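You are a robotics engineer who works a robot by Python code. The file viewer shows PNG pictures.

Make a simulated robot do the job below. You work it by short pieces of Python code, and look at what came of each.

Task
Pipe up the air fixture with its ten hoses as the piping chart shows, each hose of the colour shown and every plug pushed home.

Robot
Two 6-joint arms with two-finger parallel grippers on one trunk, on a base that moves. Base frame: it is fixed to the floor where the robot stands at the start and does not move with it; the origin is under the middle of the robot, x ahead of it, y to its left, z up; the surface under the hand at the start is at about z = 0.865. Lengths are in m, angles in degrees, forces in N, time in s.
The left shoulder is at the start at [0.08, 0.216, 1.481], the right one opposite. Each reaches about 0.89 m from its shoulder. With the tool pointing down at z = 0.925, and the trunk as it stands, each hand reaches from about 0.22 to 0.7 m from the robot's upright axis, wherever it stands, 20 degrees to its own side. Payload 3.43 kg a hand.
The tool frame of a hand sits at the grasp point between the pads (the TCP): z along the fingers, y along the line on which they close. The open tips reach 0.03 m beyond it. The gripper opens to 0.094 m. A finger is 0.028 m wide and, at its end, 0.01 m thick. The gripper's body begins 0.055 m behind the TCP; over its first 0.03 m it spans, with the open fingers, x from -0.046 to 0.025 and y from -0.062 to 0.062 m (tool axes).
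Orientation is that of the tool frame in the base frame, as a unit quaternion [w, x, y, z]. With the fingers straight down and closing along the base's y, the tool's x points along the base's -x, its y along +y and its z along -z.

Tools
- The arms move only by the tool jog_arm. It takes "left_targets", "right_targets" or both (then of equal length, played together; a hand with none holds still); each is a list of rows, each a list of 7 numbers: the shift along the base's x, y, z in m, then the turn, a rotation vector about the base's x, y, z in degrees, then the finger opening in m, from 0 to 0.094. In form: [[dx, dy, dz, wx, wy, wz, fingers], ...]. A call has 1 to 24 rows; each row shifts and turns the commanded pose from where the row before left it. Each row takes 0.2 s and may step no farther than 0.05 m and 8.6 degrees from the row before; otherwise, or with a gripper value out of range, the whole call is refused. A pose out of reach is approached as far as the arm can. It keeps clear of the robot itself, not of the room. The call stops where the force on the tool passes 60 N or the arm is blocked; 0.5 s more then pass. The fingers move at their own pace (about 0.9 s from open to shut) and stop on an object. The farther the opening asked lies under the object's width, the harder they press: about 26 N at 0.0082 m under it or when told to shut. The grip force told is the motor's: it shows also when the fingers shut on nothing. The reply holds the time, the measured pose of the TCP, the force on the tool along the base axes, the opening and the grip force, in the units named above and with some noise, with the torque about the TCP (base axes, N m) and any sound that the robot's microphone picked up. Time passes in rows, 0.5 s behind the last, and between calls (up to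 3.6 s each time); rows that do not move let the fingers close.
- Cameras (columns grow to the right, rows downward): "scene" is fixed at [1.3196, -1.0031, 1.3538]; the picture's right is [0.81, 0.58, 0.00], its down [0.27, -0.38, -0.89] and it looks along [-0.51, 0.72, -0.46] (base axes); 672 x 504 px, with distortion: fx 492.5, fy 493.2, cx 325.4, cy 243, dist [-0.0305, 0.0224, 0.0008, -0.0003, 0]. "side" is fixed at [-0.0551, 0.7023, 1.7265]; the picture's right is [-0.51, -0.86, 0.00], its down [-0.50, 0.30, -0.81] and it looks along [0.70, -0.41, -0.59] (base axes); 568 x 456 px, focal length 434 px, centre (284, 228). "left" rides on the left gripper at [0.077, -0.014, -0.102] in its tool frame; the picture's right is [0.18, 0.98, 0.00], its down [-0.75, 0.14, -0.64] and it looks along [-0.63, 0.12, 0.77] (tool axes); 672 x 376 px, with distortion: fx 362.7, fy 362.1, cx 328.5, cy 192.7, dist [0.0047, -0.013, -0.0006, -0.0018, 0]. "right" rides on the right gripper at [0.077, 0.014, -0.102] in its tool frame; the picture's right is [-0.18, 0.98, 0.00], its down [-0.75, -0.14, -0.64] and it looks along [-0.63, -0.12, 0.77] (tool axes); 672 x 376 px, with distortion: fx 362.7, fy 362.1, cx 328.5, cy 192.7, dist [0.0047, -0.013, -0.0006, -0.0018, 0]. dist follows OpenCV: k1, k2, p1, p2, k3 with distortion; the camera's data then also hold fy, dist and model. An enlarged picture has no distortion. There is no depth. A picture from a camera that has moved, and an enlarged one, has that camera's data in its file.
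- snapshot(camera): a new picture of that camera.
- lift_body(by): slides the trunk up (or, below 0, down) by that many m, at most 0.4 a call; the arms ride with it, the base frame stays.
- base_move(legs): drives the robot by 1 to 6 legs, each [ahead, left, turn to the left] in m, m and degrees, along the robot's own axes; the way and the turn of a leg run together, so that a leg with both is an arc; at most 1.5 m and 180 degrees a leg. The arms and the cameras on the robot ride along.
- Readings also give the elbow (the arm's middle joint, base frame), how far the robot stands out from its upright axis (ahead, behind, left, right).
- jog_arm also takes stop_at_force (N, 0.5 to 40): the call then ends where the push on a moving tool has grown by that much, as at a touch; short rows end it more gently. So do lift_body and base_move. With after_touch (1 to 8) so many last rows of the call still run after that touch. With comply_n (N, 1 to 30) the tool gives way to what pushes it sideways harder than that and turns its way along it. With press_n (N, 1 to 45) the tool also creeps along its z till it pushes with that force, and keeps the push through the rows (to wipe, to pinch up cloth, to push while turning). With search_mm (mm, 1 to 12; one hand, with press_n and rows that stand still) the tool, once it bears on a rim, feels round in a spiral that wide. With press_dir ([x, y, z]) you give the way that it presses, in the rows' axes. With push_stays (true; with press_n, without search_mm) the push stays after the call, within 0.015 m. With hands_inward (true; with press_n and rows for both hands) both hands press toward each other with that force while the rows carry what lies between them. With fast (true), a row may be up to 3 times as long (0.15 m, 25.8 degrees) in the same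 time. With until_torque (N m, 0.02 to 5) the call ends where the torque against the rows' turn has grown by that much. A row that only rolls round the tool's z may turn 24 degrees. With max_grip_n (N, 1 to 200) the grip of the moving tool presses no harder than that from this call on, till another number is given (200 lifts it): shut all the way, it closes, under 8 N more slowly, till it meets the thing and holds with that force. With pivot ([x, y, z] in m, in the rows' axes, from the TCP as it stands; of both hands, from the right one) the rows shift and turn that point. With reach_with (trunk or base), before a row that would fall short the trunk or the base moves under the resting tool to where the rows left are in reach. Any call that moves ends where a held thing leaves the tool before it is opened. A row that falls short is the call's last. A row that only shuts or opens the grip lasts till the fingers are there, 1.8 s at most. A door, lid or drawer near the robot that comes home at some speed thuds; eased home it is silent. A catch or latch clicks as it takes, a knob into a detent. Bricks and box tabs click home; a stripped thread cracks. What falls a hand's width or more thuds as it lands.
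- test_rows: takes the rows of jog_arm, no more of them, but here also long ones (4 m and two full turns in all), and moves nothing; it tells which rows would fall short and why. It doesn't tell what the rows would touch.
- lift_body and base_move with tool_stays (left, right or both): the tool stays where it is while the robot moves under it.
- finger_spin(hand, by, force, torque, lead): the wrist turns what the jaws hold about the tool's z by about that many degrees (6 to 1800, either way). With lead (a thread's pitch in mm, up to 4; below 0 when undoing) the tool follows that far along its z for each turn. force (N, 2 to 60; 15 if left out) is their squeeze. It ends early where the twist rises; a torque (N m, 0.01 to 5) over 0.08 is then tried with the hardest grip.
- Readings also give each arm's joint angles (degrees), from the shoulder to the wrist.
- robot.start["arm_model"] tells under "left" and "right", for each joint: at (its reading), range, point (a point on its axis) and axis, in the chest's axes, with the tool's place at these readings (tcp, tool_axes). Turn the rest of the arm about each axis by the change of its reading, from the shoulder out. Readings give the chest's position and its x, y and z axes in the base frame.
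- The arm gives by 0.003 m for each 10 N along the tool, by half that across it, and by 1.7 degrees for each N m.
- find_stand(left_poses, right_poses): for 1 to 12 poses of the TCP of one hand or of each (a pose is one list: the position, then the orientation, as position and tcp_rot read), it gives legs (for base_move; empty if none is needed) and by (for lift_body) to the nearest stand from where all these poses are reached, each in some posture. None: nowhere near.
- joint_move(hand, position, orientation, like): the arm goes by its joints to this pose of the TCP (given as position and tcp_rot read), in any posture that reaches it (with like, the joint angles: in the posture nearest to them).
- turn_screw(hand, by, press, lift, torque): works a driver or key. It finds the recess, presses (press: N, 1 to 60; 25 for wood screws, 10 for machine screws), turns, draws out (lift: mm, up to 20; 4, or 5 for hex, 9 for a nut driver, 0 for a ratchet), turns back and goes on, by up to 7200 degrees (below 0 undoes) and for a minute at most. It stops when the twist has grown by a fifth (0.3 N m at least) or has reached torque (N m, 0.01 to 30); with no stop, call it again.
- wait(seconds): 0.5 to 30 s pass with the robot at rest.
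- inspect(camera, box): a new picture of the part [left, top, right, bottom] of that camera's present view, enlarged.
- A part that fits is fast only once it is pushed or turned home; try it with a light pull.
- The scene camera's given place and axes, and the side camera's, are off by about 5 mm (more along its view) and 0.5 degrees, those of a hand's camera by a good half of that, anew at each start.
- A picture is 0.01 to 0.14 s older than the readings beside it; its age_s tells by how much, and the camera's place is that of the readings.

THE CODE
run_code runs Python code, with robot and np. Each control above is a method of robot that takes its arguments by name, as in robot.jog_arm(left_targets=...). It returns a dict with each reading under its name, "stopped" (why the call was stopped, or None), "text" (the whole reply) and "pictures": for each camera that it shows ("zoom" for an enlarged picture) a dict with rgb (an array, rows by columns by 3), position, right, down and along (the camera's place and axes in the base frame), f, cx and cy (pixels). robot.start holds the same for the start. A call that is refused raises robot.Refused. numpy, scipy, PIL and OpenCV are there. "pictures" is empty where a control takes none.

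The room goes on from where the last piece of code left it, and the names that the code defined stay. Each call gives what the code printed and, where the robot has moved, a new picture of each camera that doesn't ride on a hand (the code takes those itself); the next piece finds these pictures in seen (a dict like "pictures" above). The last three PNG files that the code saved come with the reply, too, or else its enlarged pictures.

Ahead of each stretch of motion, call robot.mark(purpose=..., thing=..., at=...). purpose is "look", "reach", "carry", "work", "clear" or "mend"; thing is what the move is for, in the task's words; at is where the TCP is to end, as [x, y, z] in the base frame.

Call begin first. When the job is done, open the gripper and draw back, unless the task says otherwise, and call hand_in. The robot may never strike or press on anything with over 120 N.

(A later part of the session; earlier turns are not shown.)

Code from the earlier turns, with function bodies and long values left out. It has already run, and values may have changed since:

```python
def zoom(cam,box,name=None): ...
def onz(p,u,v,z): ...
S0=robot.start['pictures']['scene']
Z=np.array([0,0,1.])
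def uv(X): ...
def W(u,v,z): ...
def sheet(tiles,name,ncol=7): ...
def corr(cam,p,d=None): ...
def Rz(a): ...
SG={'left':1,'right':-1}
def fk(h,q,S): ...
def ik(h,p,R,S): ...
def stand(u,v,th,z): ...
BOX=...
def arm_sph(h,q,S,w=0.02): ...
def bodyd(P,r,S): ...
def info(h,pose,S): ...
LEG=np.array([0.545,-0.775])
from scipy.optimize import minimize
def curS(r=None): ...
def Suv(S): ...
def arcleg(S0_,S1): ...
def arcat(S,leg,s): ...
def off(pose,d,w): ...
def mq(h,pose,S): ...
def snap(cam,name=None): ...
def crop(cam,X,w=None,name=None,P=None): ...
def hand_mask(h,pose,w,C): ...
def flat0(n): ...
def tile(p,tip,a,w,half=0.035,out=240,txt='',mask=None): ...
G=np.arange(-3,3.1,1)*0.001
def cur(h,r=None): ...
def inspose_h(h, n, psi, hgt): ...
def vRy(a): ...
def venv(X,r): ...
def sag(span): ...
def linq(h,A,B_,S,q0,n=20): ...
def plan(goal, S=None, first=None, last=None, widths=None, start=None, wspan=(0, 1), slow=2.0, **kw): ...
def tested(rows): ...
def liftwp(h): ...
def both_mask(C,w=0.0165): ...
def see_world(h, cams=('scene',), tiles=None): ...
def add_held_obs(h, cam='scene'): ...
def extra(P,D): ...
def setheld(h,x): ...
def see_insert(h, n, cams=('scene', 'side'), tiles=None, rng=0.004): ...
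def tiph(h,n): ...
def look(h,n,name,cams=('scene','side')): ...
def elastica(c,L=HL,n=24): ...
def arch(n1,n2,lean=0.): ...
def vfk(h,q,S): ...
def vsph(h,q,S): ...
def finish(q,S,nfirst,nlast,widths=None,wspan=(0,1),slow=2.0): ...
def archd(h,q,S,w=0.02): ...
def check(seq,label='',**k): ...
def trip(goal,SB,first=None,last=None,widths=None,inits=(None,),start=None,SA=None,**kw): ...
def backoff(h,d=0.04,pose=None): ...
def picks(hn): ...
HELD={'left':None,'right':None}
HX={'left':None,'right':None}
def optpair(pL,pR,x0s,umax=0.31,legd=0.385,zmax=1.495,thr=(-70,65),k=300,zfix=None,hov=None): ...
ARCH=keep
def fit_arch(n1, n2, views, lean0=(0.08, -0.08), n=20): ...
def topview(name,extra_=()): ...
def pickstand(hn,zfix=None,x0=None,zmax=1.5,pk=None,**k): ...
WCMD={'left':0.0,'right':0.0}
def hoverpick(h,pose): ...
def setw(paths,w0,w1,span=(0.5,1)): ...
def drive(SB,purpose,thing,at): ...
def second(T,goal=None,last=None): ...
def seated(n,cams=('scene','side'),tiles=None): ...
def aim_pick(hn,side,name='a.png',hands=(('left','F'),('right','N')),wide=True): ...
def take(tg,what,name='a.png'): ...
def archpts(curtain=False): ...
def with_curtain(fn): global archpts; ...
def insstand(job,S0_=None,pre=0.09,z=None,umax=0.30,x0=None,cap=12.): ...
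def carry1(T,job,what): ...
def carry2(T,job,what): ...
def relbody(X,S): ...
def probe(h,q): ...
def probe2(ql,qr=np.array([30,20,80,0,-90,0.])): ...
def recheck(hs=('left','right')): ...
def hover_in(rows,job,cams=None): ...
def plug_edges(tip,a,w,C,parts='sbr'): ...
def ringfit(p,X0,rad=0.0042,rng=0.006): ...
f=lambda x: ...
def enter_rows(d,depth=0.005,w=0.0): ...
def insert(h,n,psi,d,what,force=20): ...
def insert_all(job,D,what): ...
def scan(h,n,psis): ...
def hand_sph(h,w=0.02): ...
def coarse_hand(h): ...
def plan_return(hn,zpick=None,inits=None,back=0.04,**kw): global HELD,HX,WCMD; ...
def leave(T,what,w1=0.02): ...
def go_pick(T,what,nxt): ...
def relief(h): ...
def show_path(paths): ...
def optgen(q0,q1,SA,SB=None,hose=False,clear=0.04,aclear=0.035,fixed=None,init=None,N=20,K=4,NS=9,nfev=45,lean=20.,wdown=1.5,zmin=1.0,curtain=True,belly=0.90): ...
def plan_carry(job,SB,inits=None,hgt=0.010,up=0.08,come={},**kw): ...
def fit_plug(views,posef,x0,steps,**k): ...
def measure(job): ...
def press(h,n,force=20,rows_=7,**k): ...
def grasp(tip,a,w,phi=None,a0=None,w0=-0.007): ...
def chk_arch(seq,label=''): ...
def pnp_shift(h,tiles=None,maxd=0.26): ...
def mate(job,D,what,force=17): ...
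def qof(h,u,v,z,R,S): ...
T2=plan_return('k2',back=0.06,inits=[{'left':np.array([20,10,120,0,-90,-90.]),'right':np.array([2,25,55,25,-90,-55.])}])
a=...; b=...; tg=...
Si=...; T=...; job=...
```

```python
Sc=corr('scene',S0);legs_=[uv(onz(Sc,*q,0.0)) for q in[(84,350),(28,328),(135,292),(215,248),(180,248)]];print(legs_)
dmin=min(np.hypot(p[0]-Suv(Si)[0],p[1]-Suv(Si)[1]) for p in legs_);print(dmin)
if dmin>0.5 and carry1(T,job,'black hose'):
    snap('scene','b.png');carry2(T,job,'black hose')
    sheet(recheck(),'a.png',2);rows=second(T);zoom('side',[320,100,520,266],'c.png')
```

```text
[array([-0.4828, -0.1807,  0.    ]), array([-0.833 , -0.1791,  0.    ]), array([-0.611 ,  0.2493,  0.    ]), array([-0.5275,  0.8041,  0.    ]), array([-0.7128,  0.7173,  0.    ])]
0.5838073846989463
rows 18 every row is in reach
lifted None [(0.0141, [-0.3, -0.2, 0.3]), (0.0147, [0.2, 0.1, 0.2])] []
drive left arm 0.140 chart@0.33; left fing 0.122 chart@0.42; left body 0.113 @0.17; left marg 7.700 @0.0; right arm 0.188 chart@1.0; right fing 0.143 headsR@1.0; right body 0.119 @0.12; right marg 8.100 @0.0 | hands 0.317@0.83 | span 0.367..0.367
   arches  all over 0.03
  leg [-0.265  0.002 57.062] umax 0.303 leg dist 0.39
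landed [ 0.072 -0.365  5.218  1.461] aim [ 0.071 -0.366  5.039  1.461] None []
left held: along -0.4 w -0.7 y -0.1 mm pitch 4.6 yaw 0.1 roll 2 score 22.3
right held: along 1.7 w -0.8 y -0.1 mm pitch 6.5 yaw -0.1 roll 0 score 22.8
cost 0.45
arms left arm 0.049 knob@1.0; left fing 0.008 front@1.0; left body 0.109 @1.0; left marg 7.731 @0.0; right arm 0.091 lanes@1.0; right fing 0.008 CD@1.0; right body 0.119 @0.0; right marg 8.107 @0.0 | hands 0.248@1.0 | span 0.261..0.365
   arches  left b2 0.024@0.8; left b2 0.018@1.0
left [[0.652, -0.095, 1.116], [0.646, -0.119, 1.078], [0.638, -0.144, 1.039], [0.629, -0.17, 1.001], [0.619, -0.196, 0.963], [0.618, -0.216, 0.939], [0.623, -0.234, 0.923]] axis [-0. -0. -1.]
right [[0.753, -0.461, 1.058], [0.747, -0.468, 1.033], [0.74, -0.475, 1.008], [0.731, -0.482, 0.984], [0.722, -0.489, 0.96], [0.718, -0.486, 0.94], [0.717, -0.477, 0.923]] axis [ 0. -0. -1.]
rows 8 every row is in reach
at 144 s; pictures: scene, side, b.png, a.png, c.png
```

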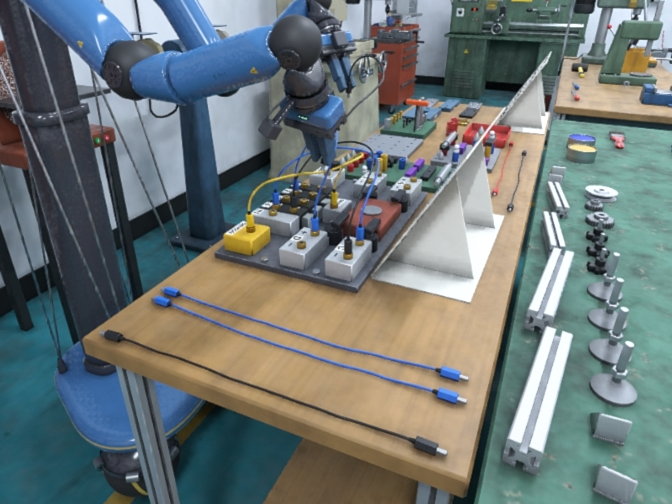

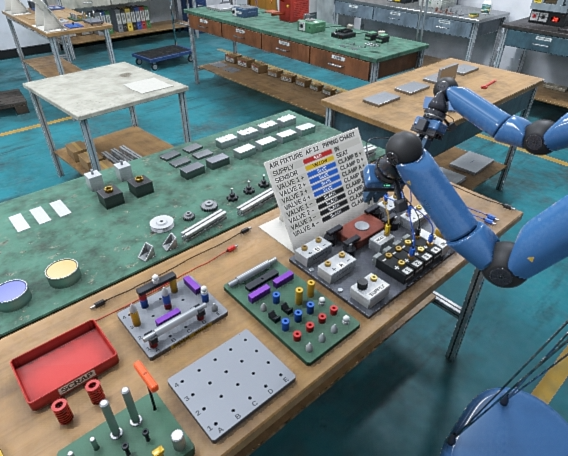

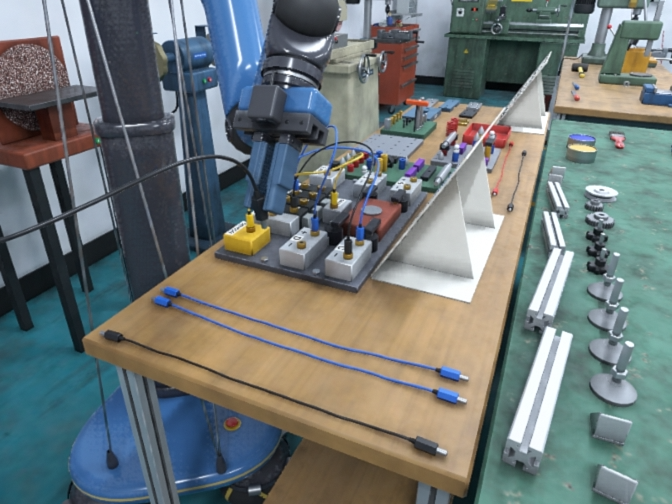

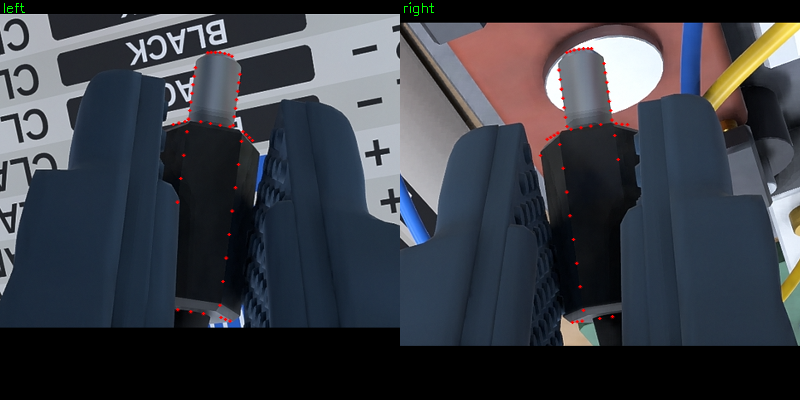

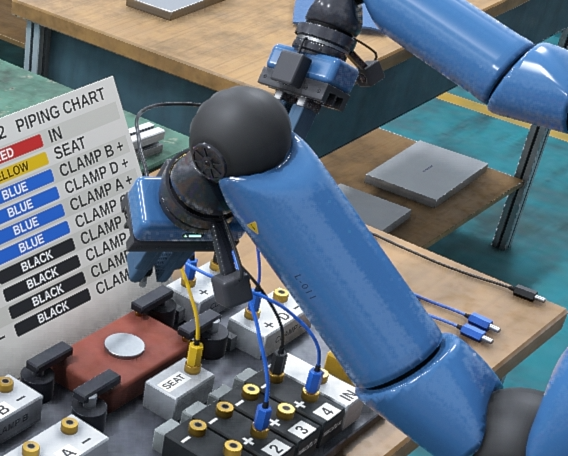

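```python
D=hover_in(rows,job)
for h,(n,ps) in job.items():
    d,sd=pnp_shift(h);print('   tip-socket',np.round(tiph(h,n)+uv(d)*1000,2))
```

```text
hover None [(0.0141, [0.2, 0.7, 0.3]), (0.0147, [0.4, -0.1, -0.7])] []
left 2- left: ring 0.81 [-0.2  0.4] plug 21 [ 0.2 -0.1] ok | scene: ring 0.92 [ 0.  -0.2] plug 22 [-0.2  2.3] ok | side: ring 0.86 [-0.2  0. ] plug 11 [-2.9  3.3] NO 
   tip-socket (u,v,z) mm [-0.27 -0.62  9.43] sd [0.37 0.75 0.35] by readings [-1.4  1.7 10.7] resid 1.2
   outline fit [-2.4 -2.2] -> [-1.4 -2.8] 18.7
right D- right: ring 0.79 [-1.4 -2.8] plug 21 [0.2 0.3] ok | scene: ring 0.94 [0. 0.] plug 18 [-2.4  3.7] ok | side: ring 0.96 [ 0.  -0.2] plug 24 [-1.3 -1. ] ok 
   tip-socket (u,v,z) mm [-0.27 -3.57  8.29] sd [0.16 0.37 0.26] by readings [-1.5 -0.5  9.4] resid 6.1
   outline fit [-0.4  0.8] -> [5.4 1.1] 5.0
   outline fit [-0.2  0.2] -> [-0.   0.7] 15.4
left pnp ['2-', '1-'] shift [-0.3  0.4  0.6] sd [0.66 1.17 0.81] resid 0.6
   tip-socket [-1.72  2.09 11.33]
   outline fit [-2.4 -2.2] -> [-1.5 -2.7] 12.4
right pnp [] shift [0. 0. 0.] sd [2. 2. 2.] resid 0.0
   tip-socket [-1.48 -0.48  9.36]
at 146 s; pictures: scene, side, a.png, b.png, c.png
```

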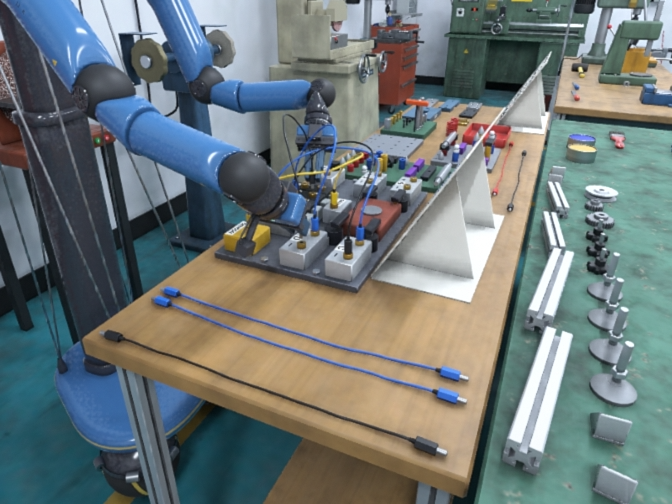

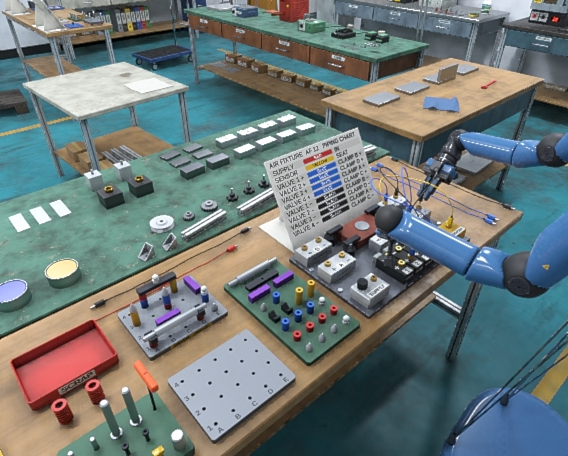

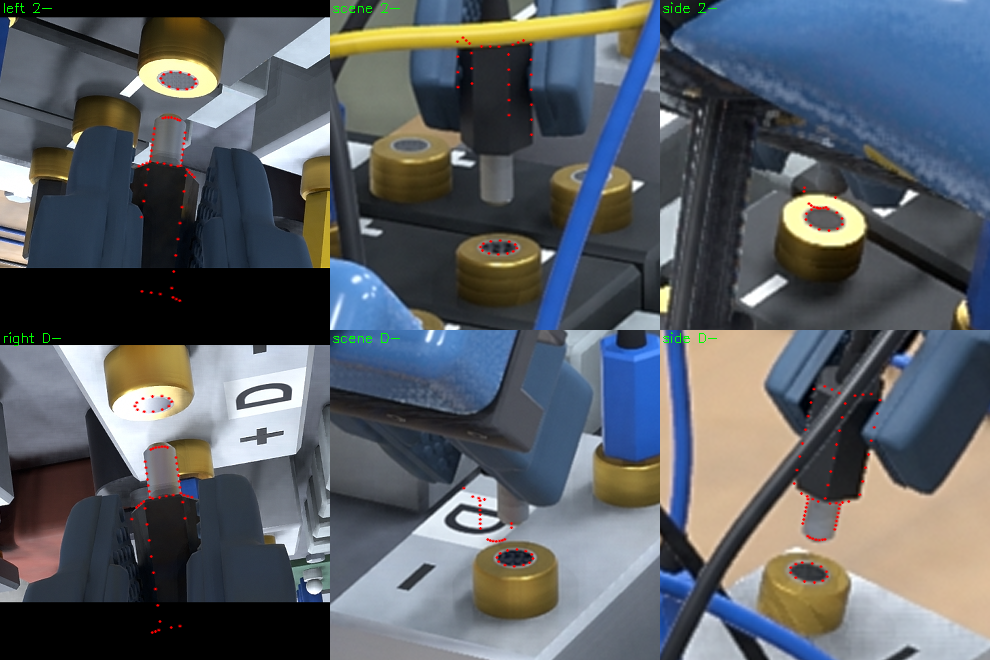

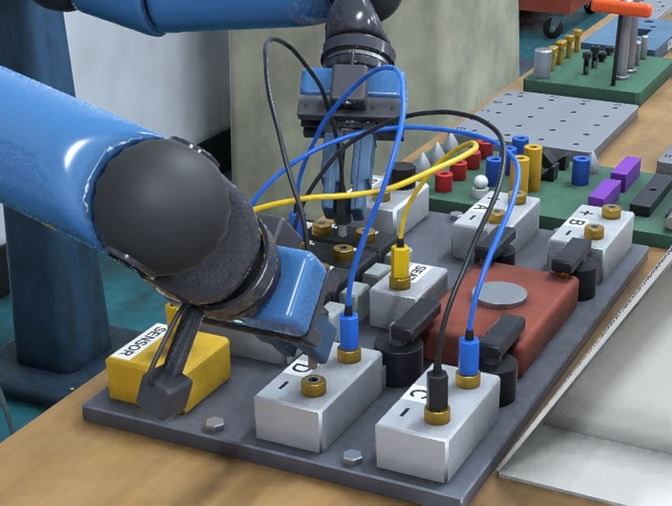

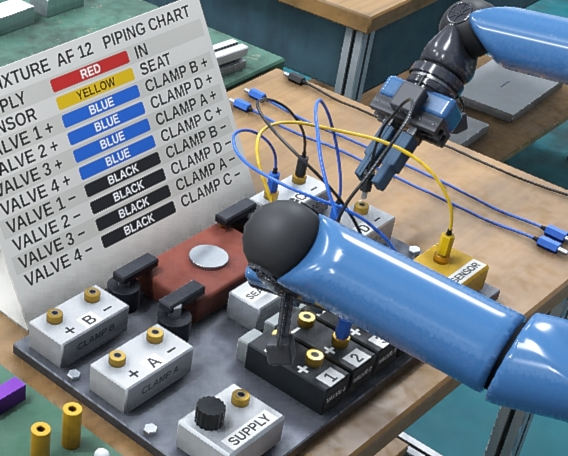

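```python
_bm=both_mask if '_bm' not in globals() else _bm
tl=[];D['right']=see_insert('right','D-',cams=('side',),tiles=tl);tl.append(tl[0]*0)
both_mask=lambda C,w=0.0165:(lambda P:P[:,2]>0.945)
D['left']=see_insert('left','2-',cams=('scene',),tiles=tl);both_mask=_bm
sheet(tl,'a.png',3)
```

```text
outline fit [-2.4 -2.2] -> [-1.4 -2.8] 19.7
right D- right: ring 0.79 [-1.4 -2.8] plug 21 [0.2 0.3] ok | side: ring 0.96 [ 0.  -0.2] plug 24 [-1.3 -1. ] ok 
   tip-socket (u,v,z) mm [ 0.03  0.14 10.11] sd [0.18 0.52 0.37] by readings [-1.5 -0.5  9.4] resid 0.5
   outline fit [-0.2  0.4] -> [-0.8  0.3] 21.5
left 2- left: ring 0.79 [-0.8  0.3] plug 21 [ 0.2 -0.1] ok | scene: ring 0.92 [ 0.  -0.2] plug 22 [-0. -0.] ok 
   tip-socket (u,v,z) mm [-0.79  1.61 10.93] sd [0.37 0.75 0.35] by readings [-1.4  1.7 10.7] resid 1.1
at 146 s; pictures: a.png
```

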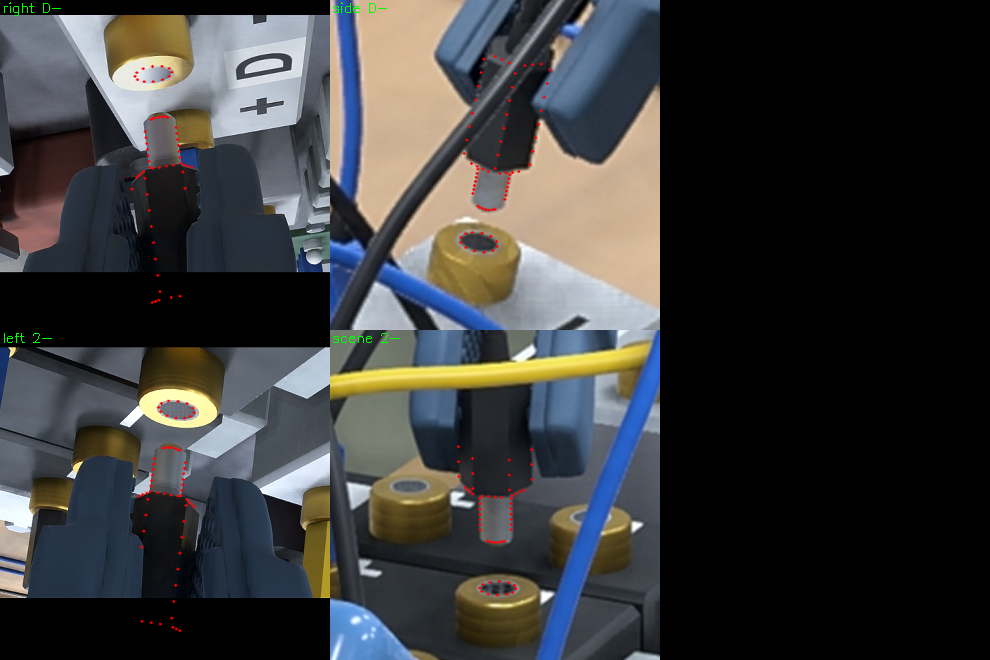

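```python
D['left']=W(-0.0011,0.0017,0.0109)
mate(job,D,'black hose')
a=zoom('scene',[200,90,420,280],'b.png');b=zoom('side',[320,130,490,276],'c.png')
```

```text
left entered: depth -4.0 F [ 0.7 -1.3  4. ]
right entered: depth -2.4 F [0.1 0.6 3.1]
left 2- pressed: sank -8.4 F [-0.9, -2.0, 10.8] ['heard: snap'] None
right D- pressed: sank -8.1 F [0.4, 2.0, 10.4] ['heard: snap'] None
ALL SNAPPED
at 151 s; pictures: scene, side, a.png, b.png, c.png
```

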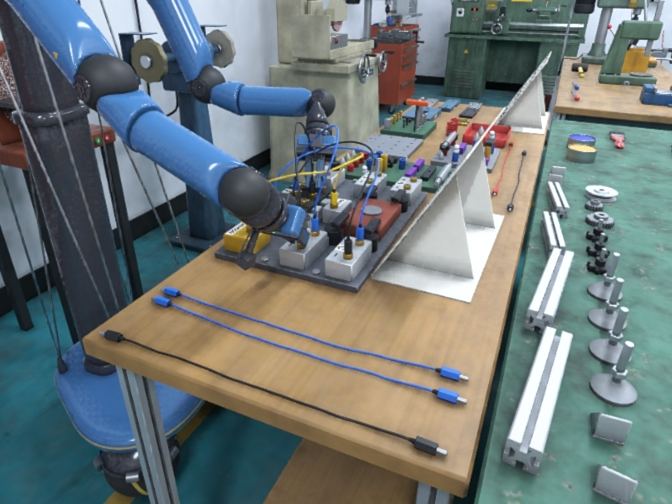

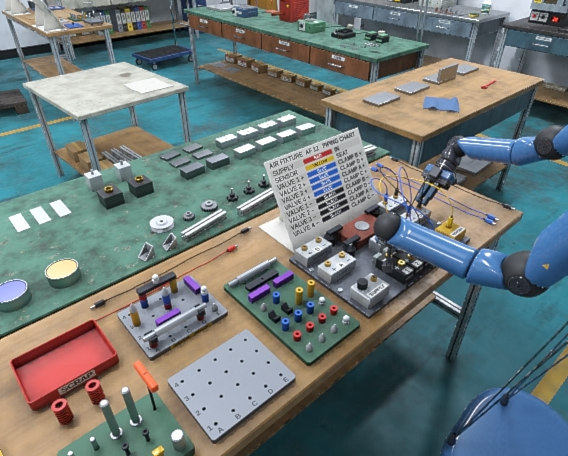

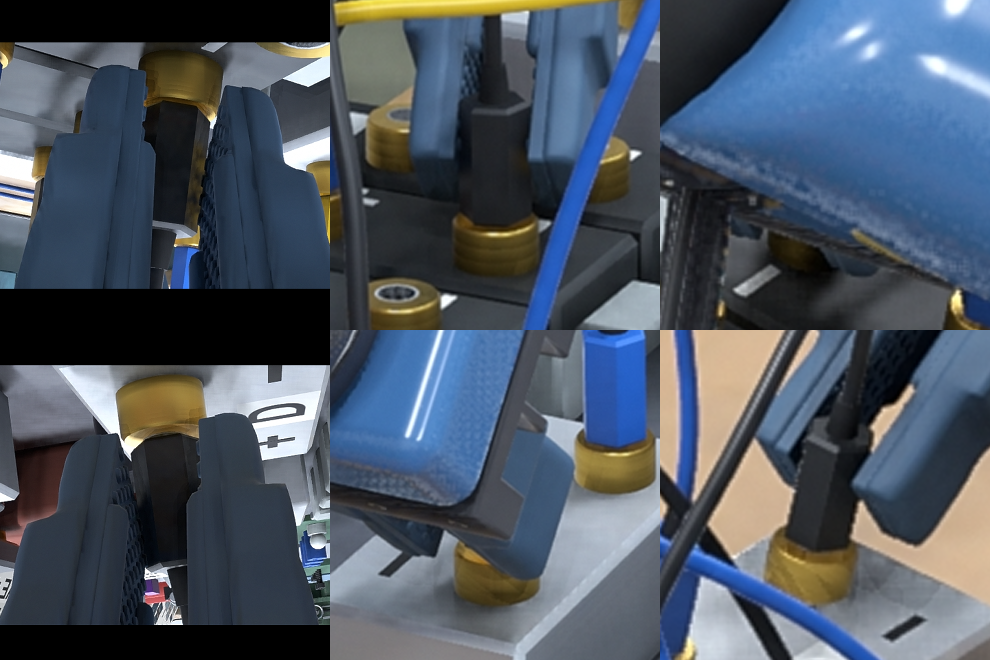

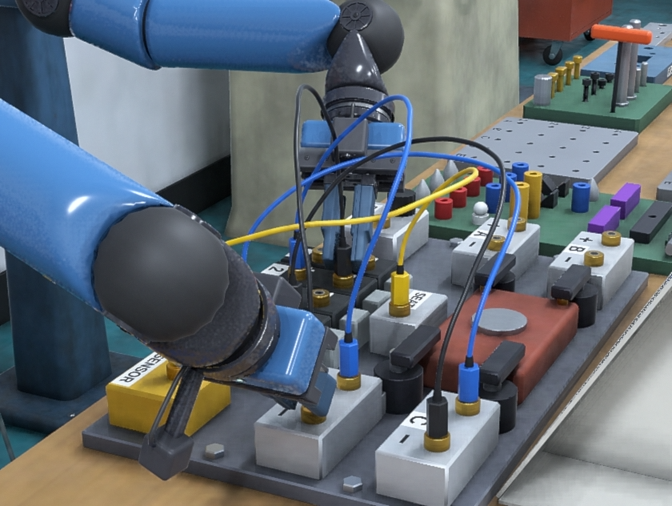

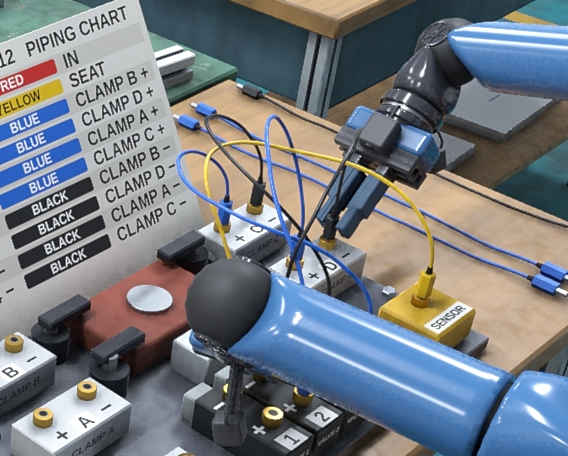

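```python
ARCH['k2']=fit_arch('2-','D-',[(corr('scene',a),[(341,215),(336,160),(326,115),(313,92),(303,90),(297,120),(297,180),(302,240),(308,300)]),(corr('side',b),[(288,270),(303,235),(322,195),(340,163),(352,143),(349,160),(338,195)])],lean0=(0.0,))
topview('a.png')
scan('right','3-',range(-30,31,10));scan('left','A-',range(-120,-44,15))
T=plan_return('k3',back=0.06,inits=[{'left':np.array([20,10,120,0,-90,-90.]),'right':np.array([5,25,55,25,-90,-55.])}])
```

```text
2- D- cost 13.9 [[0.623, -0.234, 0.949], [0.623, -0.239, 0.995], [0.624, -0.253, 1.04], [0.628, -0.28, 1.077], [0.636, -0.319, 1.101], [0.652, -0.362, 1.108], [0.67, -0.403, 1.1], [0.688, -0.439, 1.076], [0.704, -0.463, 1.039], [0.713, -0.474, 0.995], [0.717, -0.477, 0.949]]
right 3- -30 {'b1': 0.034, 'k1': 0.022, 'b2': -0.007, 'k2': 0.01} front 0.04
right 3- -20 {'b1': 0.027, 'k1': 0.02, 'b2': -0.001, 'k2': 0.015} front 0.051
right 3- -10 {'b1': 0.021, 'k1': 0.019, 'b2': 0.005, 'k2': 0.017} front 0.052
right 3- 0 {'b1': 0.015, 'k1': 0.018, 'b2': 0.015, 'k2': 0.018} front 0.052
right 3- 10 {'b1': 0.009, 'k1': 0.018, 'b2': 0.02, 'k2': 0.019} front 0.052
right 3- 20 {'b1': -0.0, 'k1': 0.016, 'b2': 0.027, 'k2': 0.02} front 0.052
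right 3- 30 {'b1': -0.007, 'k1': 0.01, 'b2': 0.033, 'k2': 0.021} front 0.051
left A- -120 {} pegs 0.02
left A- -105 {} pegs 0.02
left A- -90 {} pegs 0.02
left A- -75 {} pegs 0.02
left A- -60 {} pegs 0.02
left A- -45 {} pegs 0.025
stand [  0.308  -0.495 -52.396   1.461] margin 2.9
cost 3.16
arms 1 left arm 0.029 knob@0.0; left fing -0.002 front@0.0; left body 0.107 @1.0; left marg 7.999 @1.0; right arm 0.068 lanes@0.0; right fing 0.002 CD@0.0; right body 0.108 @1.0; right marg 9.898 @0.51 | hands 0.248@0.0 | span 0.263..0.513
   arches  left k2 0.002@0.02; right k2 0.000@0.0; left b2 0.027@0.2
left [[0.624, -0.234, 0.9], [0.615, -0.209, 0.929], [0.608, -0.177, 0.959], [0.601, -0.139, 0.994], [0.594, -0.105, 1.03], [0.589, -0.074, 1.068], [0.581, -0.041, 1.116]] axis [ 0.51  0.73 -0.46]
right [[0.715, -0.479, 0.903], [0.715, -0.509, 0.93], [0.698, -0.536, 0.941], [0.668, -0.558, 0.934], [0.662, -0.573, 0.909], [0.646, -0.58, 0.895], [0.604, -0.582, 0.906]] axis [-0.08 -0.85 -0.53]
drive left arm 0.134 front@0.75; left fing 0.144 chart@0.62; left body 0.107 @0.92; left marg 7.999 @0.0; right arm 0.086 front@0.0; right fing 0.051 lanes@0.21; right body 0.108 @0.83; right marg 10.270 @0.0 | hands 0.312@0.38 | span 0.513..0.513
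   arches  all over 0.03
  leg [  0.281  -0.025 -57.597] umax 0.308 leg dist 0.367
arms 2 left arm 0.048 lanes2@1.0; left fing 0.011 lanes2@1.0; left body 0.107 @0.0; left marg 7.999 @0.0; right arm 0.055 lanes2@1.0; right fing 0.011 lanes2@1.0; right body 0.098 @1.0; right marg 3.654 @1.0 | hands 0.015@1.0 | span 0.393..0.513
   arches  all over 0.03
left [[0.855, -0.752, 1.116], [0.899, -0.76, 1.073], [0.943, -0.768, 1.029], [0.987, -0.777, 0.985], [1.028, -0.784, 0.943], [1.059, -0.789, 0.908], [1.079, -0.795, 0.882]] axis [ 1.   -0.01 -0.  ]
right [[0.411, -1.061, 0.906], [0.457, -1.019, 0.896], [0.503, -0.979, 0.887], [0.542, -0.943, 0.885], [0.562, -0.902, 0.894], [0.561, -0.853, 0.896], [0.54, -0.796, 0.882]] axis [-1.   -0.02 -0.  ]
rows 12 12
at 151 s; pictures: a.png
```

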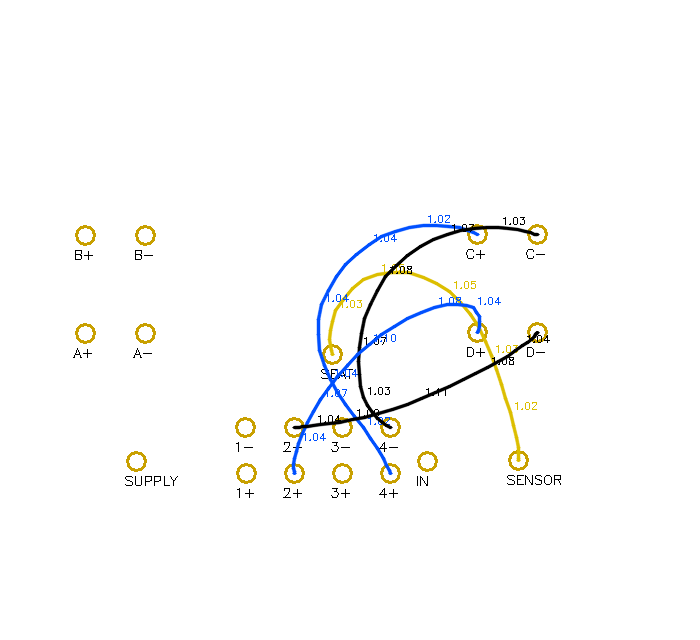

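```python
def wheel_gap(SA,SB):
    leg=arcleg(SA,SB);m=9
    for s in np.linspace(0,1,30):
        x=Suv(arcat(SA,leg,s))
        for c in([.115,.2],[.115,-.2],[-.23,0],[.09,0]):
            p=x[:2]+Rz(x[2])[:2,:2]@c;m=min(m,np.linalg.norm(p-LEG)-0.125)
    return m
def plan_return(hn,zpick=None,inits=None,back=0.04,legd=0.375,**kw):
    global HELD,HX,WCMD
    HELD={'left':None,'right':None};HX={'left':None,'right':None};z=curS()[3];zpick=zpick or z
    x=pickstand(hn,zfix=zpick,legd=legd);SB=stand(x[0],x[1],x[2],z);pk=picks(hn);hv={h:off(hoverpick(h,pk[h]),Z*(z-zpick),0)[:2] for h in SG}
    keepW=dict(WCMD);WCMD={'left':0.02,'right':0.02}
    T=trip(hv,SB,first={h:backoff(h,back) for h in SG},clear=0.05,inits=inits,**kw)
    WCMD=keepW;T['pk']=pk;T['dz']=zpick-z;print('wheel gap',round(wheel_gap(curS(),SB),3));return T
T=plan_return('k3',back=0.06,legd=0.36,inits=[{'left':np.array([20,10,120,0,-90,-90.]),'right':np.array([5,25,55,25,-90,-55.])}])
if wheel_gap(curS(),T['SB'])>0.05 and go_pick(T,'black hose','black hose'):
    tg=aim_pick('k3',0.0)
    for h in SG: print(h,'to go',np.round(uv(tg[h][0]-cur(h)[0])*1000,1))
    a=zoom('scene',[200,90,420,280],'b.png');b=zoom('side',[320,130,490,276],'c.png')
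```

```text
stand [  0.308  -0.495 -52.396   1.461] margin 6.9
cost 3.16
arms 1 left arm 0.029 knob@0.0; left fing -0.002 front@0.0; left body 0.107 @1.0; left marg 7.999 @1.0; right arm 0.068 lanes@0.0; right fing 0.002 CD@0.0; right body 0.108 @1.0; right marg 9.898 @0.51 | hands 0.248@0.0 | span 0.263..0.513
   arches  left k2 0.002@0.02; right k2 0.000@0.0; left b2 0.027@0.2
left [[0.624, -0.234, 0.9], [0.615, -0.209, 0.929], [0.608, -0.177, 0.959], [0.601, -0.139, 0.994], [0.594, -0.105, 1.03], [0.589, -0.074, 1.068], [0.581, -0.041, 1.116]] axis [ 0.51  0.73 -0.46]
right [[0.715, -0.479, 0.903], [0.715, -0.509, 0.93], [0.698, -0.536, 0.941], [0.668, -0.558, 0.934], [0.662, -0.573, 0.909], [0.646, -0.58, 0.895], [0.604, -0.582, 0.906]] axis [-0.08 -0.85 -0.53]
drive left arm 0.134 front@0.75; left fing 0.144 chart@0.62; left body 0.107 @0.75; left marg 7.999 @0.0; right arm 0.086 front@0.0; right fing 0.051 lanes@0.21; right body 0.108 @0.46; right marg 10.270 @0.0 | hands 0.312@0.46 | span 0.513..0.513
   arches  all over 0.03
  leg [  0.281  -0.025 -57.597] umax 0.308 leg dist 0.367
arms 2 left arm 0.048 lanes2@1.0; left fing 0.011 lanes2@1.0; left body 0.107 @0.0; left marg 7.999 @0.0; right arm 0.055 lanes2@1.0; right fing 0.011 lanes2@1.0; right body 0.098 @1.0; right marg 3.654 @1.0 | hands 0.015@1.0 | span 0.393..0.513
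   arches  all over 0.03
left [[0.855, -0.752, 1.116], [0.899, -0.76, 1.073], [0.943, -0.768, 1.029], [0.987, -0.777, 0.985], [1.028, -0.784, 0.943], [1.059, -0.789, 0.908], [1.079, -0.795, 0.882]] axis [ 1.   -0.01 -0.  ]
right [[0.411, -1.061, 0.906], [0.457, -1.019, 0.896], [0.503, -0.979, 0.887], [0.542, -0.943, 0.885], [0.562, -0.902, 0.894], [0.561, -0.853, 0.896], [0.54, -0.796, 0.882]] axis [-1.   -0.02  0.  ]
rows 12 12
wheel gap 0.152
rows 12 every row is in reach
preload [[2.3, -2.9, 9.0], [0.4, 2.0, 10.4]]
forces [0.1, 0.3, 0.7] [0.5, 0.4, 0.1] [] {'left': array([-0.9, -2.1, -2.1]), 'right': array([-0.1, -0. , -4.1])}
drive left arm 0.133 front@0.75; left fing 0.145 chart@0.62; left body 0.107 @0.88; left marg 8.200 @0.0; right arm 0.083 front@0.0; right fing 0.049 lanes@0.21; right body 0.108 @0.21; right marg 10.600 @0.0 | hands 0.312@0.29 | span 0.512..0.512
   arches  all over 0.03
  leg [  0.28   -0.025 -57.59 ] umax 0.308 leg dist 0.367
landed [  0.308  -0.495 -52.339   1.461] aim [  0.308  -0.495 -52.396   1.461] None []
cost 1.7
arms left arm 0.048 lanes2@1.0; left fing 0.011 lanes2@1.0; left body 0.106 @0.0; left marg 8.212 @0.0; right arm 0.055 lanes2@1.0; right fing 0.011 lanes2@1.0; right body 0.098 @1.0; right marg 3.889 @1.0 | hands 0.015@1.0 | span 0.401..0.513
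   arches  all over 0.03
left [[0.852, -0.748, 1.114], [0.899, -0.759, 1.069], [0.944, -0.769, 1.025], [0.99, -0.777, 0.981], [1.03, -0.784, 0.94], [1.061, -0.79, 0.908], [1.079, -0.795, 0.882]] axis [ 1.   -0.01  0.  ]
right [[0.411, -1.062, 0.903], [0.456, -1.033, 0.895], [0.499, -1.0, 0.891], [0.535, -0.96, 0.89], [0.557, -0.911, 0.894], [0.559, -0.856, 0.895], [0.54, -0.796, 0.882]] axis [-1.   -0.02  0.  ]
rows 12 every row is in reach
hover None [0.4, 0.4, 0.4] [0.7, -0.5, -0.1]
left k3F seen off [ 0.6 -4.3  0. ] yaw -1.8 score 21.9
right k3N seen off [-0.5 -3.5  0. ] yaw -1.8 score 11.8
left to go [  1.9  -1.2 -25.5]
right to go [-20.6  -5.8 -24.5]
at 161 s; pictures: scene, side, a.png, b.png, c.png
```

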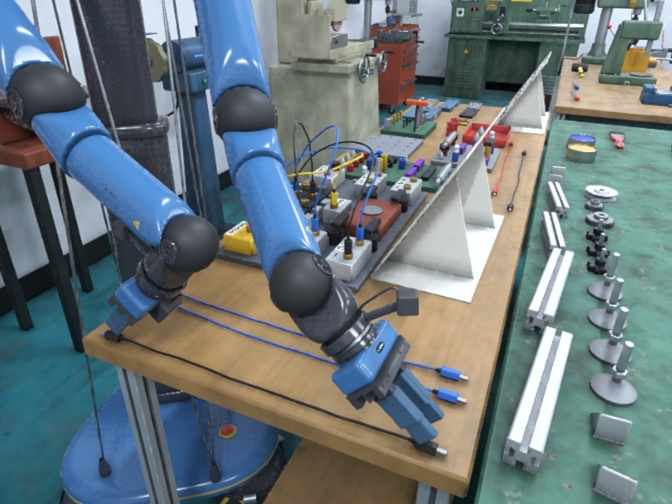

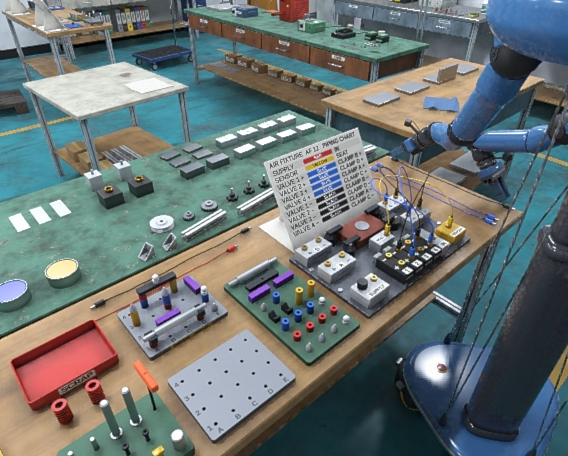

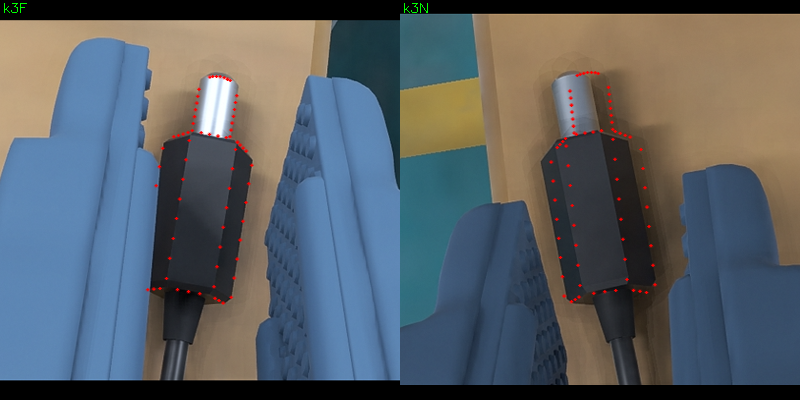

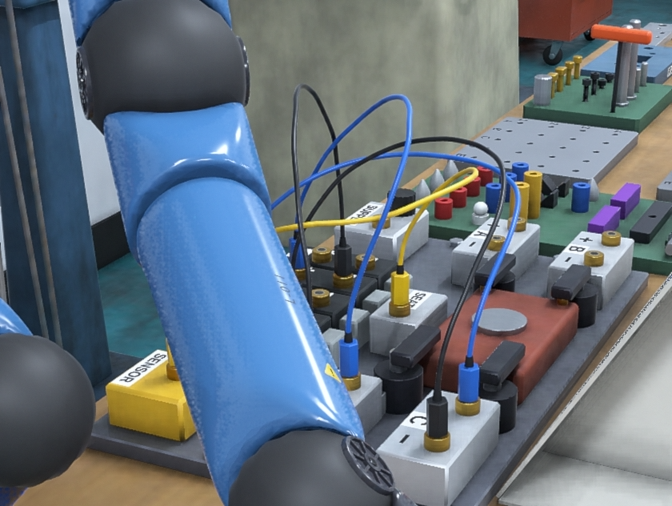

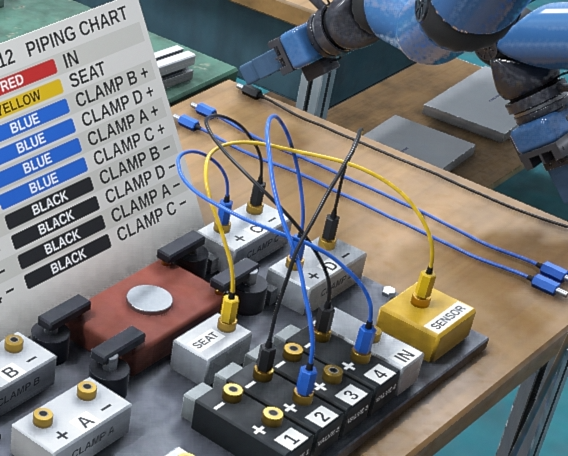

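```python
def see_flat(h,n,name=None,t0=None,a0=None,wide=False,w=0.02,rng=0.008,yaws=(-12,-8,-4,0,4,8,12)):
    if t0 is None: t0,a0=flat0(n)
    p=crop(h,t0-a0*0.022,230);pc=corr(h,p);mk=hand_mask(h,cur(h),w+0.002,pc['position']);c0=t0-a0*0.026;s0=np.cross(Z,a0)
    def f(x):
        a=Rz(x[2]*1000)@a0;return c0+a0*x[0]+s0*x[1]+a*0.026,a,np.cross(Z,a)
    x,sc=fit_plug([(pc,mk)],f,[0,0,0],[G[1:6]*1.2,np.arange(-3,3.1)*0.001,[0]],prior=[.01,.01,.01])
    if sc<19.5: x,sc=fit_plug([(pc,mk)],f,[0,0,0],[np.arange(-4,4.1,2)*0.001,np.arange(-rng,rng+1e-4,0.001),np.array(yaws)/1000],prior=[.01,.01,.02])
    tip,a,w_=f(x);print(h,n,'seen off',np.round(uv(tip-t0)*1000,1),'yaw',round(x[2]*1000,1),'score',round(sc,1))
    return tip,a,tile(pc,tip,a,w_,0.035,400,n,mk)
tg=aim_pick('k3',0.0)
for h in SG: print(h,'to go',np.round(uv(tg[h][0]-cur(h)[0])*1000,1),info(h,tg[h],curS()))
```

```text
left k3F seen off [ 0.6 -4.3  0. ] yaw -1.8 score 22.1
right k3N seen off [-0.6 -6.7  0. ] yaw 3.6 score 22.2
left to go [  1.9  -1.1 -25.5] [   7   36   28  -54  -39 -101] m=6 env lanes2 0.024 body 0.117
right to go [-20.9  -5.2 -24.5] [ -41   37   30  -11 -108  -15] m=7 env lanes2 0.031 body 0.098
at 161 s; pictures: a.png
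```

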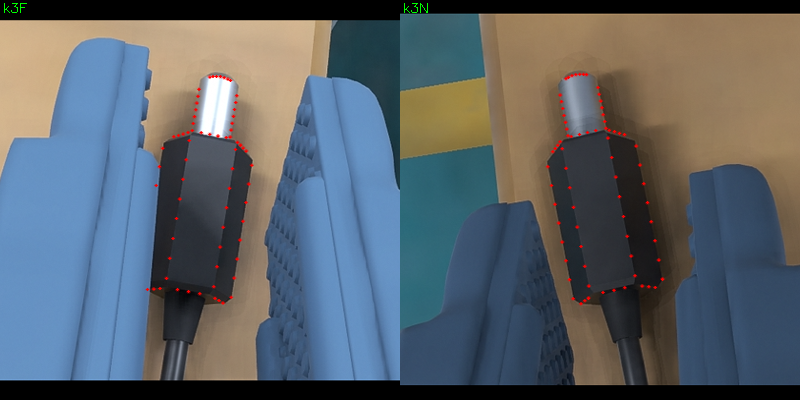

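```python
if take(tg,'black hose'):
    del BOX['lanes2']
    job={'left':('A-',-80),'right':('3-',2)};Si=insstand(job,x0=([.15,-.15,-.1],[.2,-.1,-.3],[.1,-.2,0.1]))
    T=plan_carry(job,Si,come={'left':(0.012,0.028),'right':(0.06,0.03)},zmin=1.06,lean=18)
```

```text
descend left arm 0.024 lanes2@1.0; left fing -0.002 lanes2@0.98; left body 0.115 @0.0; left marg 6.259 @1.0; right arm 0.031 lanes2@1.0; right fing -0.004 lanes2@0.86; right body 0.098 @0.43; right marg 4.854 @0.0 | hands 0.015@0.0 | span 0.445..0.468
   arches  all over 0.03
rows 6 every row is in reach
down None {'left': array([ 0. ,  0.8, -0.7]), 'right': array([ 0. , -0.7,  0.3])} {'left': array([-1. ,  1.1,  0.5]), 'right': array([0.6, 1.4, 0.4])}
grip [(0.0145, 25.9, [0.0, 0.6, 0.1]), (0.0147, 26.1, [0.4, -0.7, 0.4])]
left held: along 0.4 w -0.8 y -0.0 mm pitch 2.3 yaw 0.5 roll 0 score 21.6
right held: along 1.8 w -1.1 y -0.0 mm pitch 1.5 yaw -1.5 roll -0 score 23.0
stand [ -0.019  -0.235 -28.245   1.461]
   left ('A-', -80) [  45   39   37   42  -84 -104] m=15 env pegs 0.019 body 0.127 {}
   right ('3-', 2) [-48  31  49 -22 -36  30] m=14 env front 0.053 body 0.094 {'b1': np.float64(0.015), 'k1': np.float64(0.018), 'b2': np.float64(0.016), 'k2': np.float64(0.018)}
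cost 3.18
arms 1 left arm 0.040 table@0.0; left fing 0.003 table@0.0; left body 0.115 @0.16; left marg 7.271 @0.0; right arm 0.048 table@0.0; right fing 0.004 table@0.0; right body 0.092 @1.0; right marg 3.528 @0.2 | hands 0.021@0.16 | span 0.308..0.468
   arches  all over 0.03
left [[1.079, -0.799, 0.858], [1.081, -0.798, 0.884], [1.123, -0.784, 0.937], [1.139, -0.771, 0.982], [1.123, -0.761, 1.016], [1.086, -0.752, 1.051], [1.036, -0.743, 1.092]] axis [ 0.29  0.24 -0.93]
right [[0.517, -0.802, 0.858], [0.53, -0.801, 0.877], [0.589, -0.809, 0.889], [0.642, -0.801, 0.907], [0.668, -0.776, 0.943], [0.684, -0.742, 0.992], [0.708, -0.706, 1.06]] axis [-0.22  0.3  -0.93]
drive left arm 0.057 chart@0.25; left fing 0.033 chart@0.46; left body 0.124 @0.12; left marg 7.999 @0.0; right arm 0.226 front@0.54; right fing 0.145 front@0.46; right body 0.092 @0.08; right marg 12.293 @0.0 | hands 0.102@0.08 | span 0.308..0.308
   arches  all over 0.03
  leg [-0.419 -0.013 24.09 ] umax 0.307 leg dist 0.368
arms 2 left arm 0.041 pegs@1.0; left fing 0.008 AB@1.0; left body 0.124 @0.14; left marg 7.999 @0.0; right arm 0.075 front@1.0; right fing 0.008 front@1.0; right body 0.091 @0.27; right marg 11.334 @0.24 | hands 0.102@0.0 | span 0.218..0.308
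   arches  right b1 0.021@0.8; right b1 0.017@1.0
left [[0.749, -0.165, 1.092], [0.735, -0.137, 1.06], [0.726, -0.106, 1.012], [0.717, -0.08, 0.962], [0.715, -0.077, 0.942], [0.716, -0.082, 0.932], [0.717, -0.085, 0.923]] axis [-0. -0. -1.]
right [[0.434, -0.265, 1.06], [0.467, -0.265, 1.031], [0.511, -0.272, 0.995], [0.555, -0.282, 0.96], [0.583, -0.283, 0.943], [0.604, -0.283, 0.932], [0.623, -0.282, 0.923]] axis [ 0. -0. -1.]
rows 15 9
at 164 s; pictures: scene, side, a.png
```

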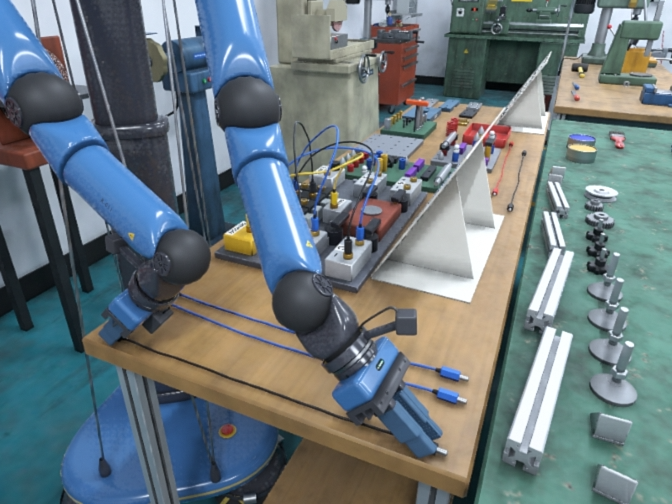

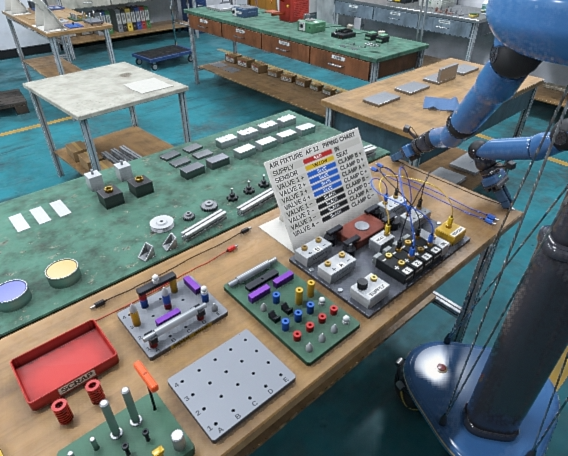

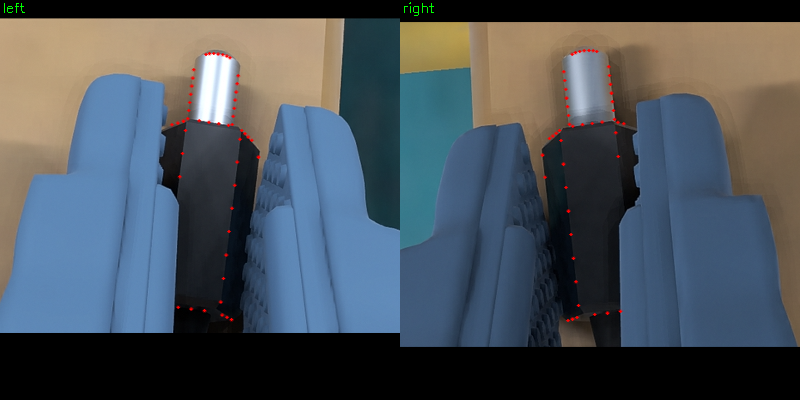

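```python
def insstand(job,S0_=None,pre=0.09,z=None,umax=0.30,x0=None,cap=12.,umin=0.06,wt=(15,0.08)):
    S0_=S0_ or curS();x_=Suv(S0_);z=z or S0_[3];AP,AR=archpts()
    ps={h:[inspose_h(h,n,p,-0.012),backoff(h,pre,inspose_h(h,n,p,0.02))] for h,(n,p) in job.items()}
    def f(x):
        S=stand(x[0],x[1],x[2]*100,z);m=cap
        for h,L in ps.items():
            for p in L:
                mm=mq(h,p,S);m=min(m,mm)
                if mm>-10:
                    q=ik(h,*p,S)[0];P,r,_,_=arm_sph(h,q,S);wr=fk(h,q,S);m=min(m,300*(bodyd(P,r,S)-0.025),abs(q[4])-15,150*(np.linalg.norm((wr[4]-wr[2])[:2])-0.06),300*(0.015+np.min(np.linalg.norm(P[-13:-2,None]-AP[None],axis=2)-r[-13:-2,None])))
        return -m+wt[0]*np.hypot(x[0]-x_[0],x[1]-x_[1])+wt[1]*abs(x[2]*100-x_[2])+500*(max(0,x[0]-umax)+max(0,umin-x[0])+max(0,.39-np.hypot(x[0]-LEG[0],x[1]-LEG[1])))
    b=min([minimize(f,x,method='Nelder-Mead',options=dict(maxfev=300,initial_simplex=np.array(x)+np.vstack([np.zeros(3),np.diag([-.05,.05,.1])]))) for x in x0 or ([.22,-.35,-.15],[.2,-.2,0.],[.2,-.45,-.35])],key=lambda r:r.fun)
    S=stand(b.x[0],b.x[1],b.x[2]*100,z);print('stand',np.round(Suv(S),3))
    for h,L in ps.items(): print('  ',h,job[h],info(h,L[0],S),{k:round(v,3) for k,v in archd(h,ik(h,*L[0],S)[0],S,0.024).items() if v<0.03})
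    return S
Si=insstand(job,x0=([.15,-.15,-.1],[.1,-.2,-.2],[.1,-.2,0.1]))
T=plan_carry(job,Si,come={'left':(0.012,0.028),'right':(0.06,0.03)},zmin=1.10,lean=18,clear=0.055,NS=15)
```

```text
stand [  0.065   0.029 -52.335   1.461]
   left ('A-', -80) [ 49   8  87  41 -84 -77] m=31 env pegs 0.019 body 0.110 {}
   right ('3-', 2) [-39  29  53  19 -37 -26] m=23 env front 0.053 body 0.100 {'b1': np.float64(0.015), 'k1': np.float64(0.018), 'b2': np.float64(0.016), 'k2': np.float64(0.018)}
cost 5.19
arms 1 left arm 0.040 table@0.0; left fing 0.003 table@0.0; left body 0.106 @1.0; left marg 7.271 @0.0; right arm 0.048 table@0.0; right fing 0.004 table@0.0; right body 0.098 @0.1; right marg 3.437 @0.14 | hands 0.021@0.12 | span 0.211..0.468
   arches  all over 0.03
left [[1.079, -0.799, 0.858], [1.089, -0.793, 0.899], [1.129, -0.754, 0.965], [1.127, -0.721, 1.015], [1.083, -0.692, 1.047], [1.013, -0.663, 1.08], [0.926, -0.635, 1.121]] axis [ 0.2   0.43 -0.88]
right [[0.517, -0.802, 0.858], [0.542, -0.81, 0.884], [0.603, -0.854, 0.904], [0.652, -0.861, 0.931], [0.682, -0.833, 0.978], [0.703, -0.795, 1.035], [0.717, -0.753, 1.098]] axis [-0.35  0.1  -0.93]
drive left arm 0.130 front@0.0; left fing 0.123 chart@0.25; left body 0.106 @0.04; left marg 13.171 @0.0; right arm 0.259 lanes@0.0; right fing 0.184 front@0.5; right body 0.100 @0.25; right marg 8.470 @0.0 | hands 0.111@0.08 | span 0.211..0.211
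   arches  all over 0.03
  leg [-0.562  0.129  0.   ] umax 0.307 leg dist 0.368
arms 2 left arm 0.041 pegs@1.0; left fing 0.008 AB@1.0; left body 0.106 @0.0; left marg 13.171 @0.0; right arm 0.075 front@1.0; right fing 0.008 front@1.0; right body 0.100 @1.0; right marg 8.470 @0.0 | hands 0.111@0.0 | span 0.211..0.262
   arches  right b1 0.023@0.8; right b1 0.017@1.0
left [[0.684, -0.112, 1.121], [0.703, -0.094, 1.09], [0.718, -0.076, 1.051], [0.723, -0.069, 0.991], [0.715, -0.076, 0.946], [0.716, -0.081, 0.934], [0.717, -0.085, 0.923]] axis [ 0.  0. -1.]
right [[0.475, -0.23, 1.098], [0.502, -0.241, 1.064], [0.529, -0.256, 1.024], [0.552, -0.274, 0.979], [0.574, -0.284, 0.948], [0.6, -0.283, 0.934], [0.623, -0.282, 0.923]] axis [-0.  0. -1.]
rows 20 10
at 164 s; pictures: none, as the robot has not moved
```

```python
if carry1(T,job,'black hose'):
    snap('scene','b.png');carry2(T,job,'black hose')
    sheet(recheck(),'a.png',2);rows=second(T);zoom('scene',[200,30,440,270],'c.png')
```

```text
rows 20 every row is in reach
lifted None [(0.0145, [-0.2, 0.2, -1.1]), (0.0147, [0.2, -0.2, -0.7])] []
drive left arm 0.130 front@0.0; left fing 0.121 chart@0.25; left body 0.106 @0.0; left marg 13.300 @0.0; right arm 0.259 lanes@0.0; right fing 0.184 front@0.5; right body 0.101 @0.29; right marg 8.400 @0.0 | hands 0.112@0.04 | span 0.212..0.212
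   arches  all over 0.03
  leg [-0.562  0.129  0.   ] umax 0.307 leg dist 0.368
landed [  0.074   0.017 -52.327   1.46 ] aim [  0.065   0.029 -52.335   1.461] None []
left held: along 1.4 w 0.2 y 0.1 mm pitch -1.8 yaw 0.0 roll -1 score 20.2
right held: along 1.0 w 1.9 y 0.5 mm pitch 5.3 yaw -0.8 roll -1 score 20.5
cost 0.64
arms left arm 0.041 pegs@1.0; left fing 0.008 AB@1.0; left body 0.106 @0.24; left marg 13.628 @0.0; right arm 0.075 front@1.0; right fing 0.008 front@1.0; right body 0.099 @1.0; right marg 8.149 @0.0 | hands 0.108@0.0 | span 0.210..0.254
   arches  right b1 0.024@0.8; right b1 0.017@1.0
left [[0.694, -0.126, 1.119], [0.705, -0.114, 1.075], [0.711, -0.101, 1.027], [0.714, -0.085, 0.979], [0.715, -0.076, 0.946], [0.716, -0.081, 0.934], [0.717, -0.085, 0.923]] axis [ 0. -0. -1.]
right [[0.485, -0.243, 1.098], [0.507, -0.253, 1.06], [0.53, -0.265, 1.019], [0.551, -0.277, 0.978], [0.574, -0.284, 0.948], [0.6, -0.283, 0.934], [0.623, -0.282, 0.923]] axis [ 0.  0. -1.]
rows 10 every row is in reach
at 173 s; pictures: scene, side, b.png, a.png, c.png
```

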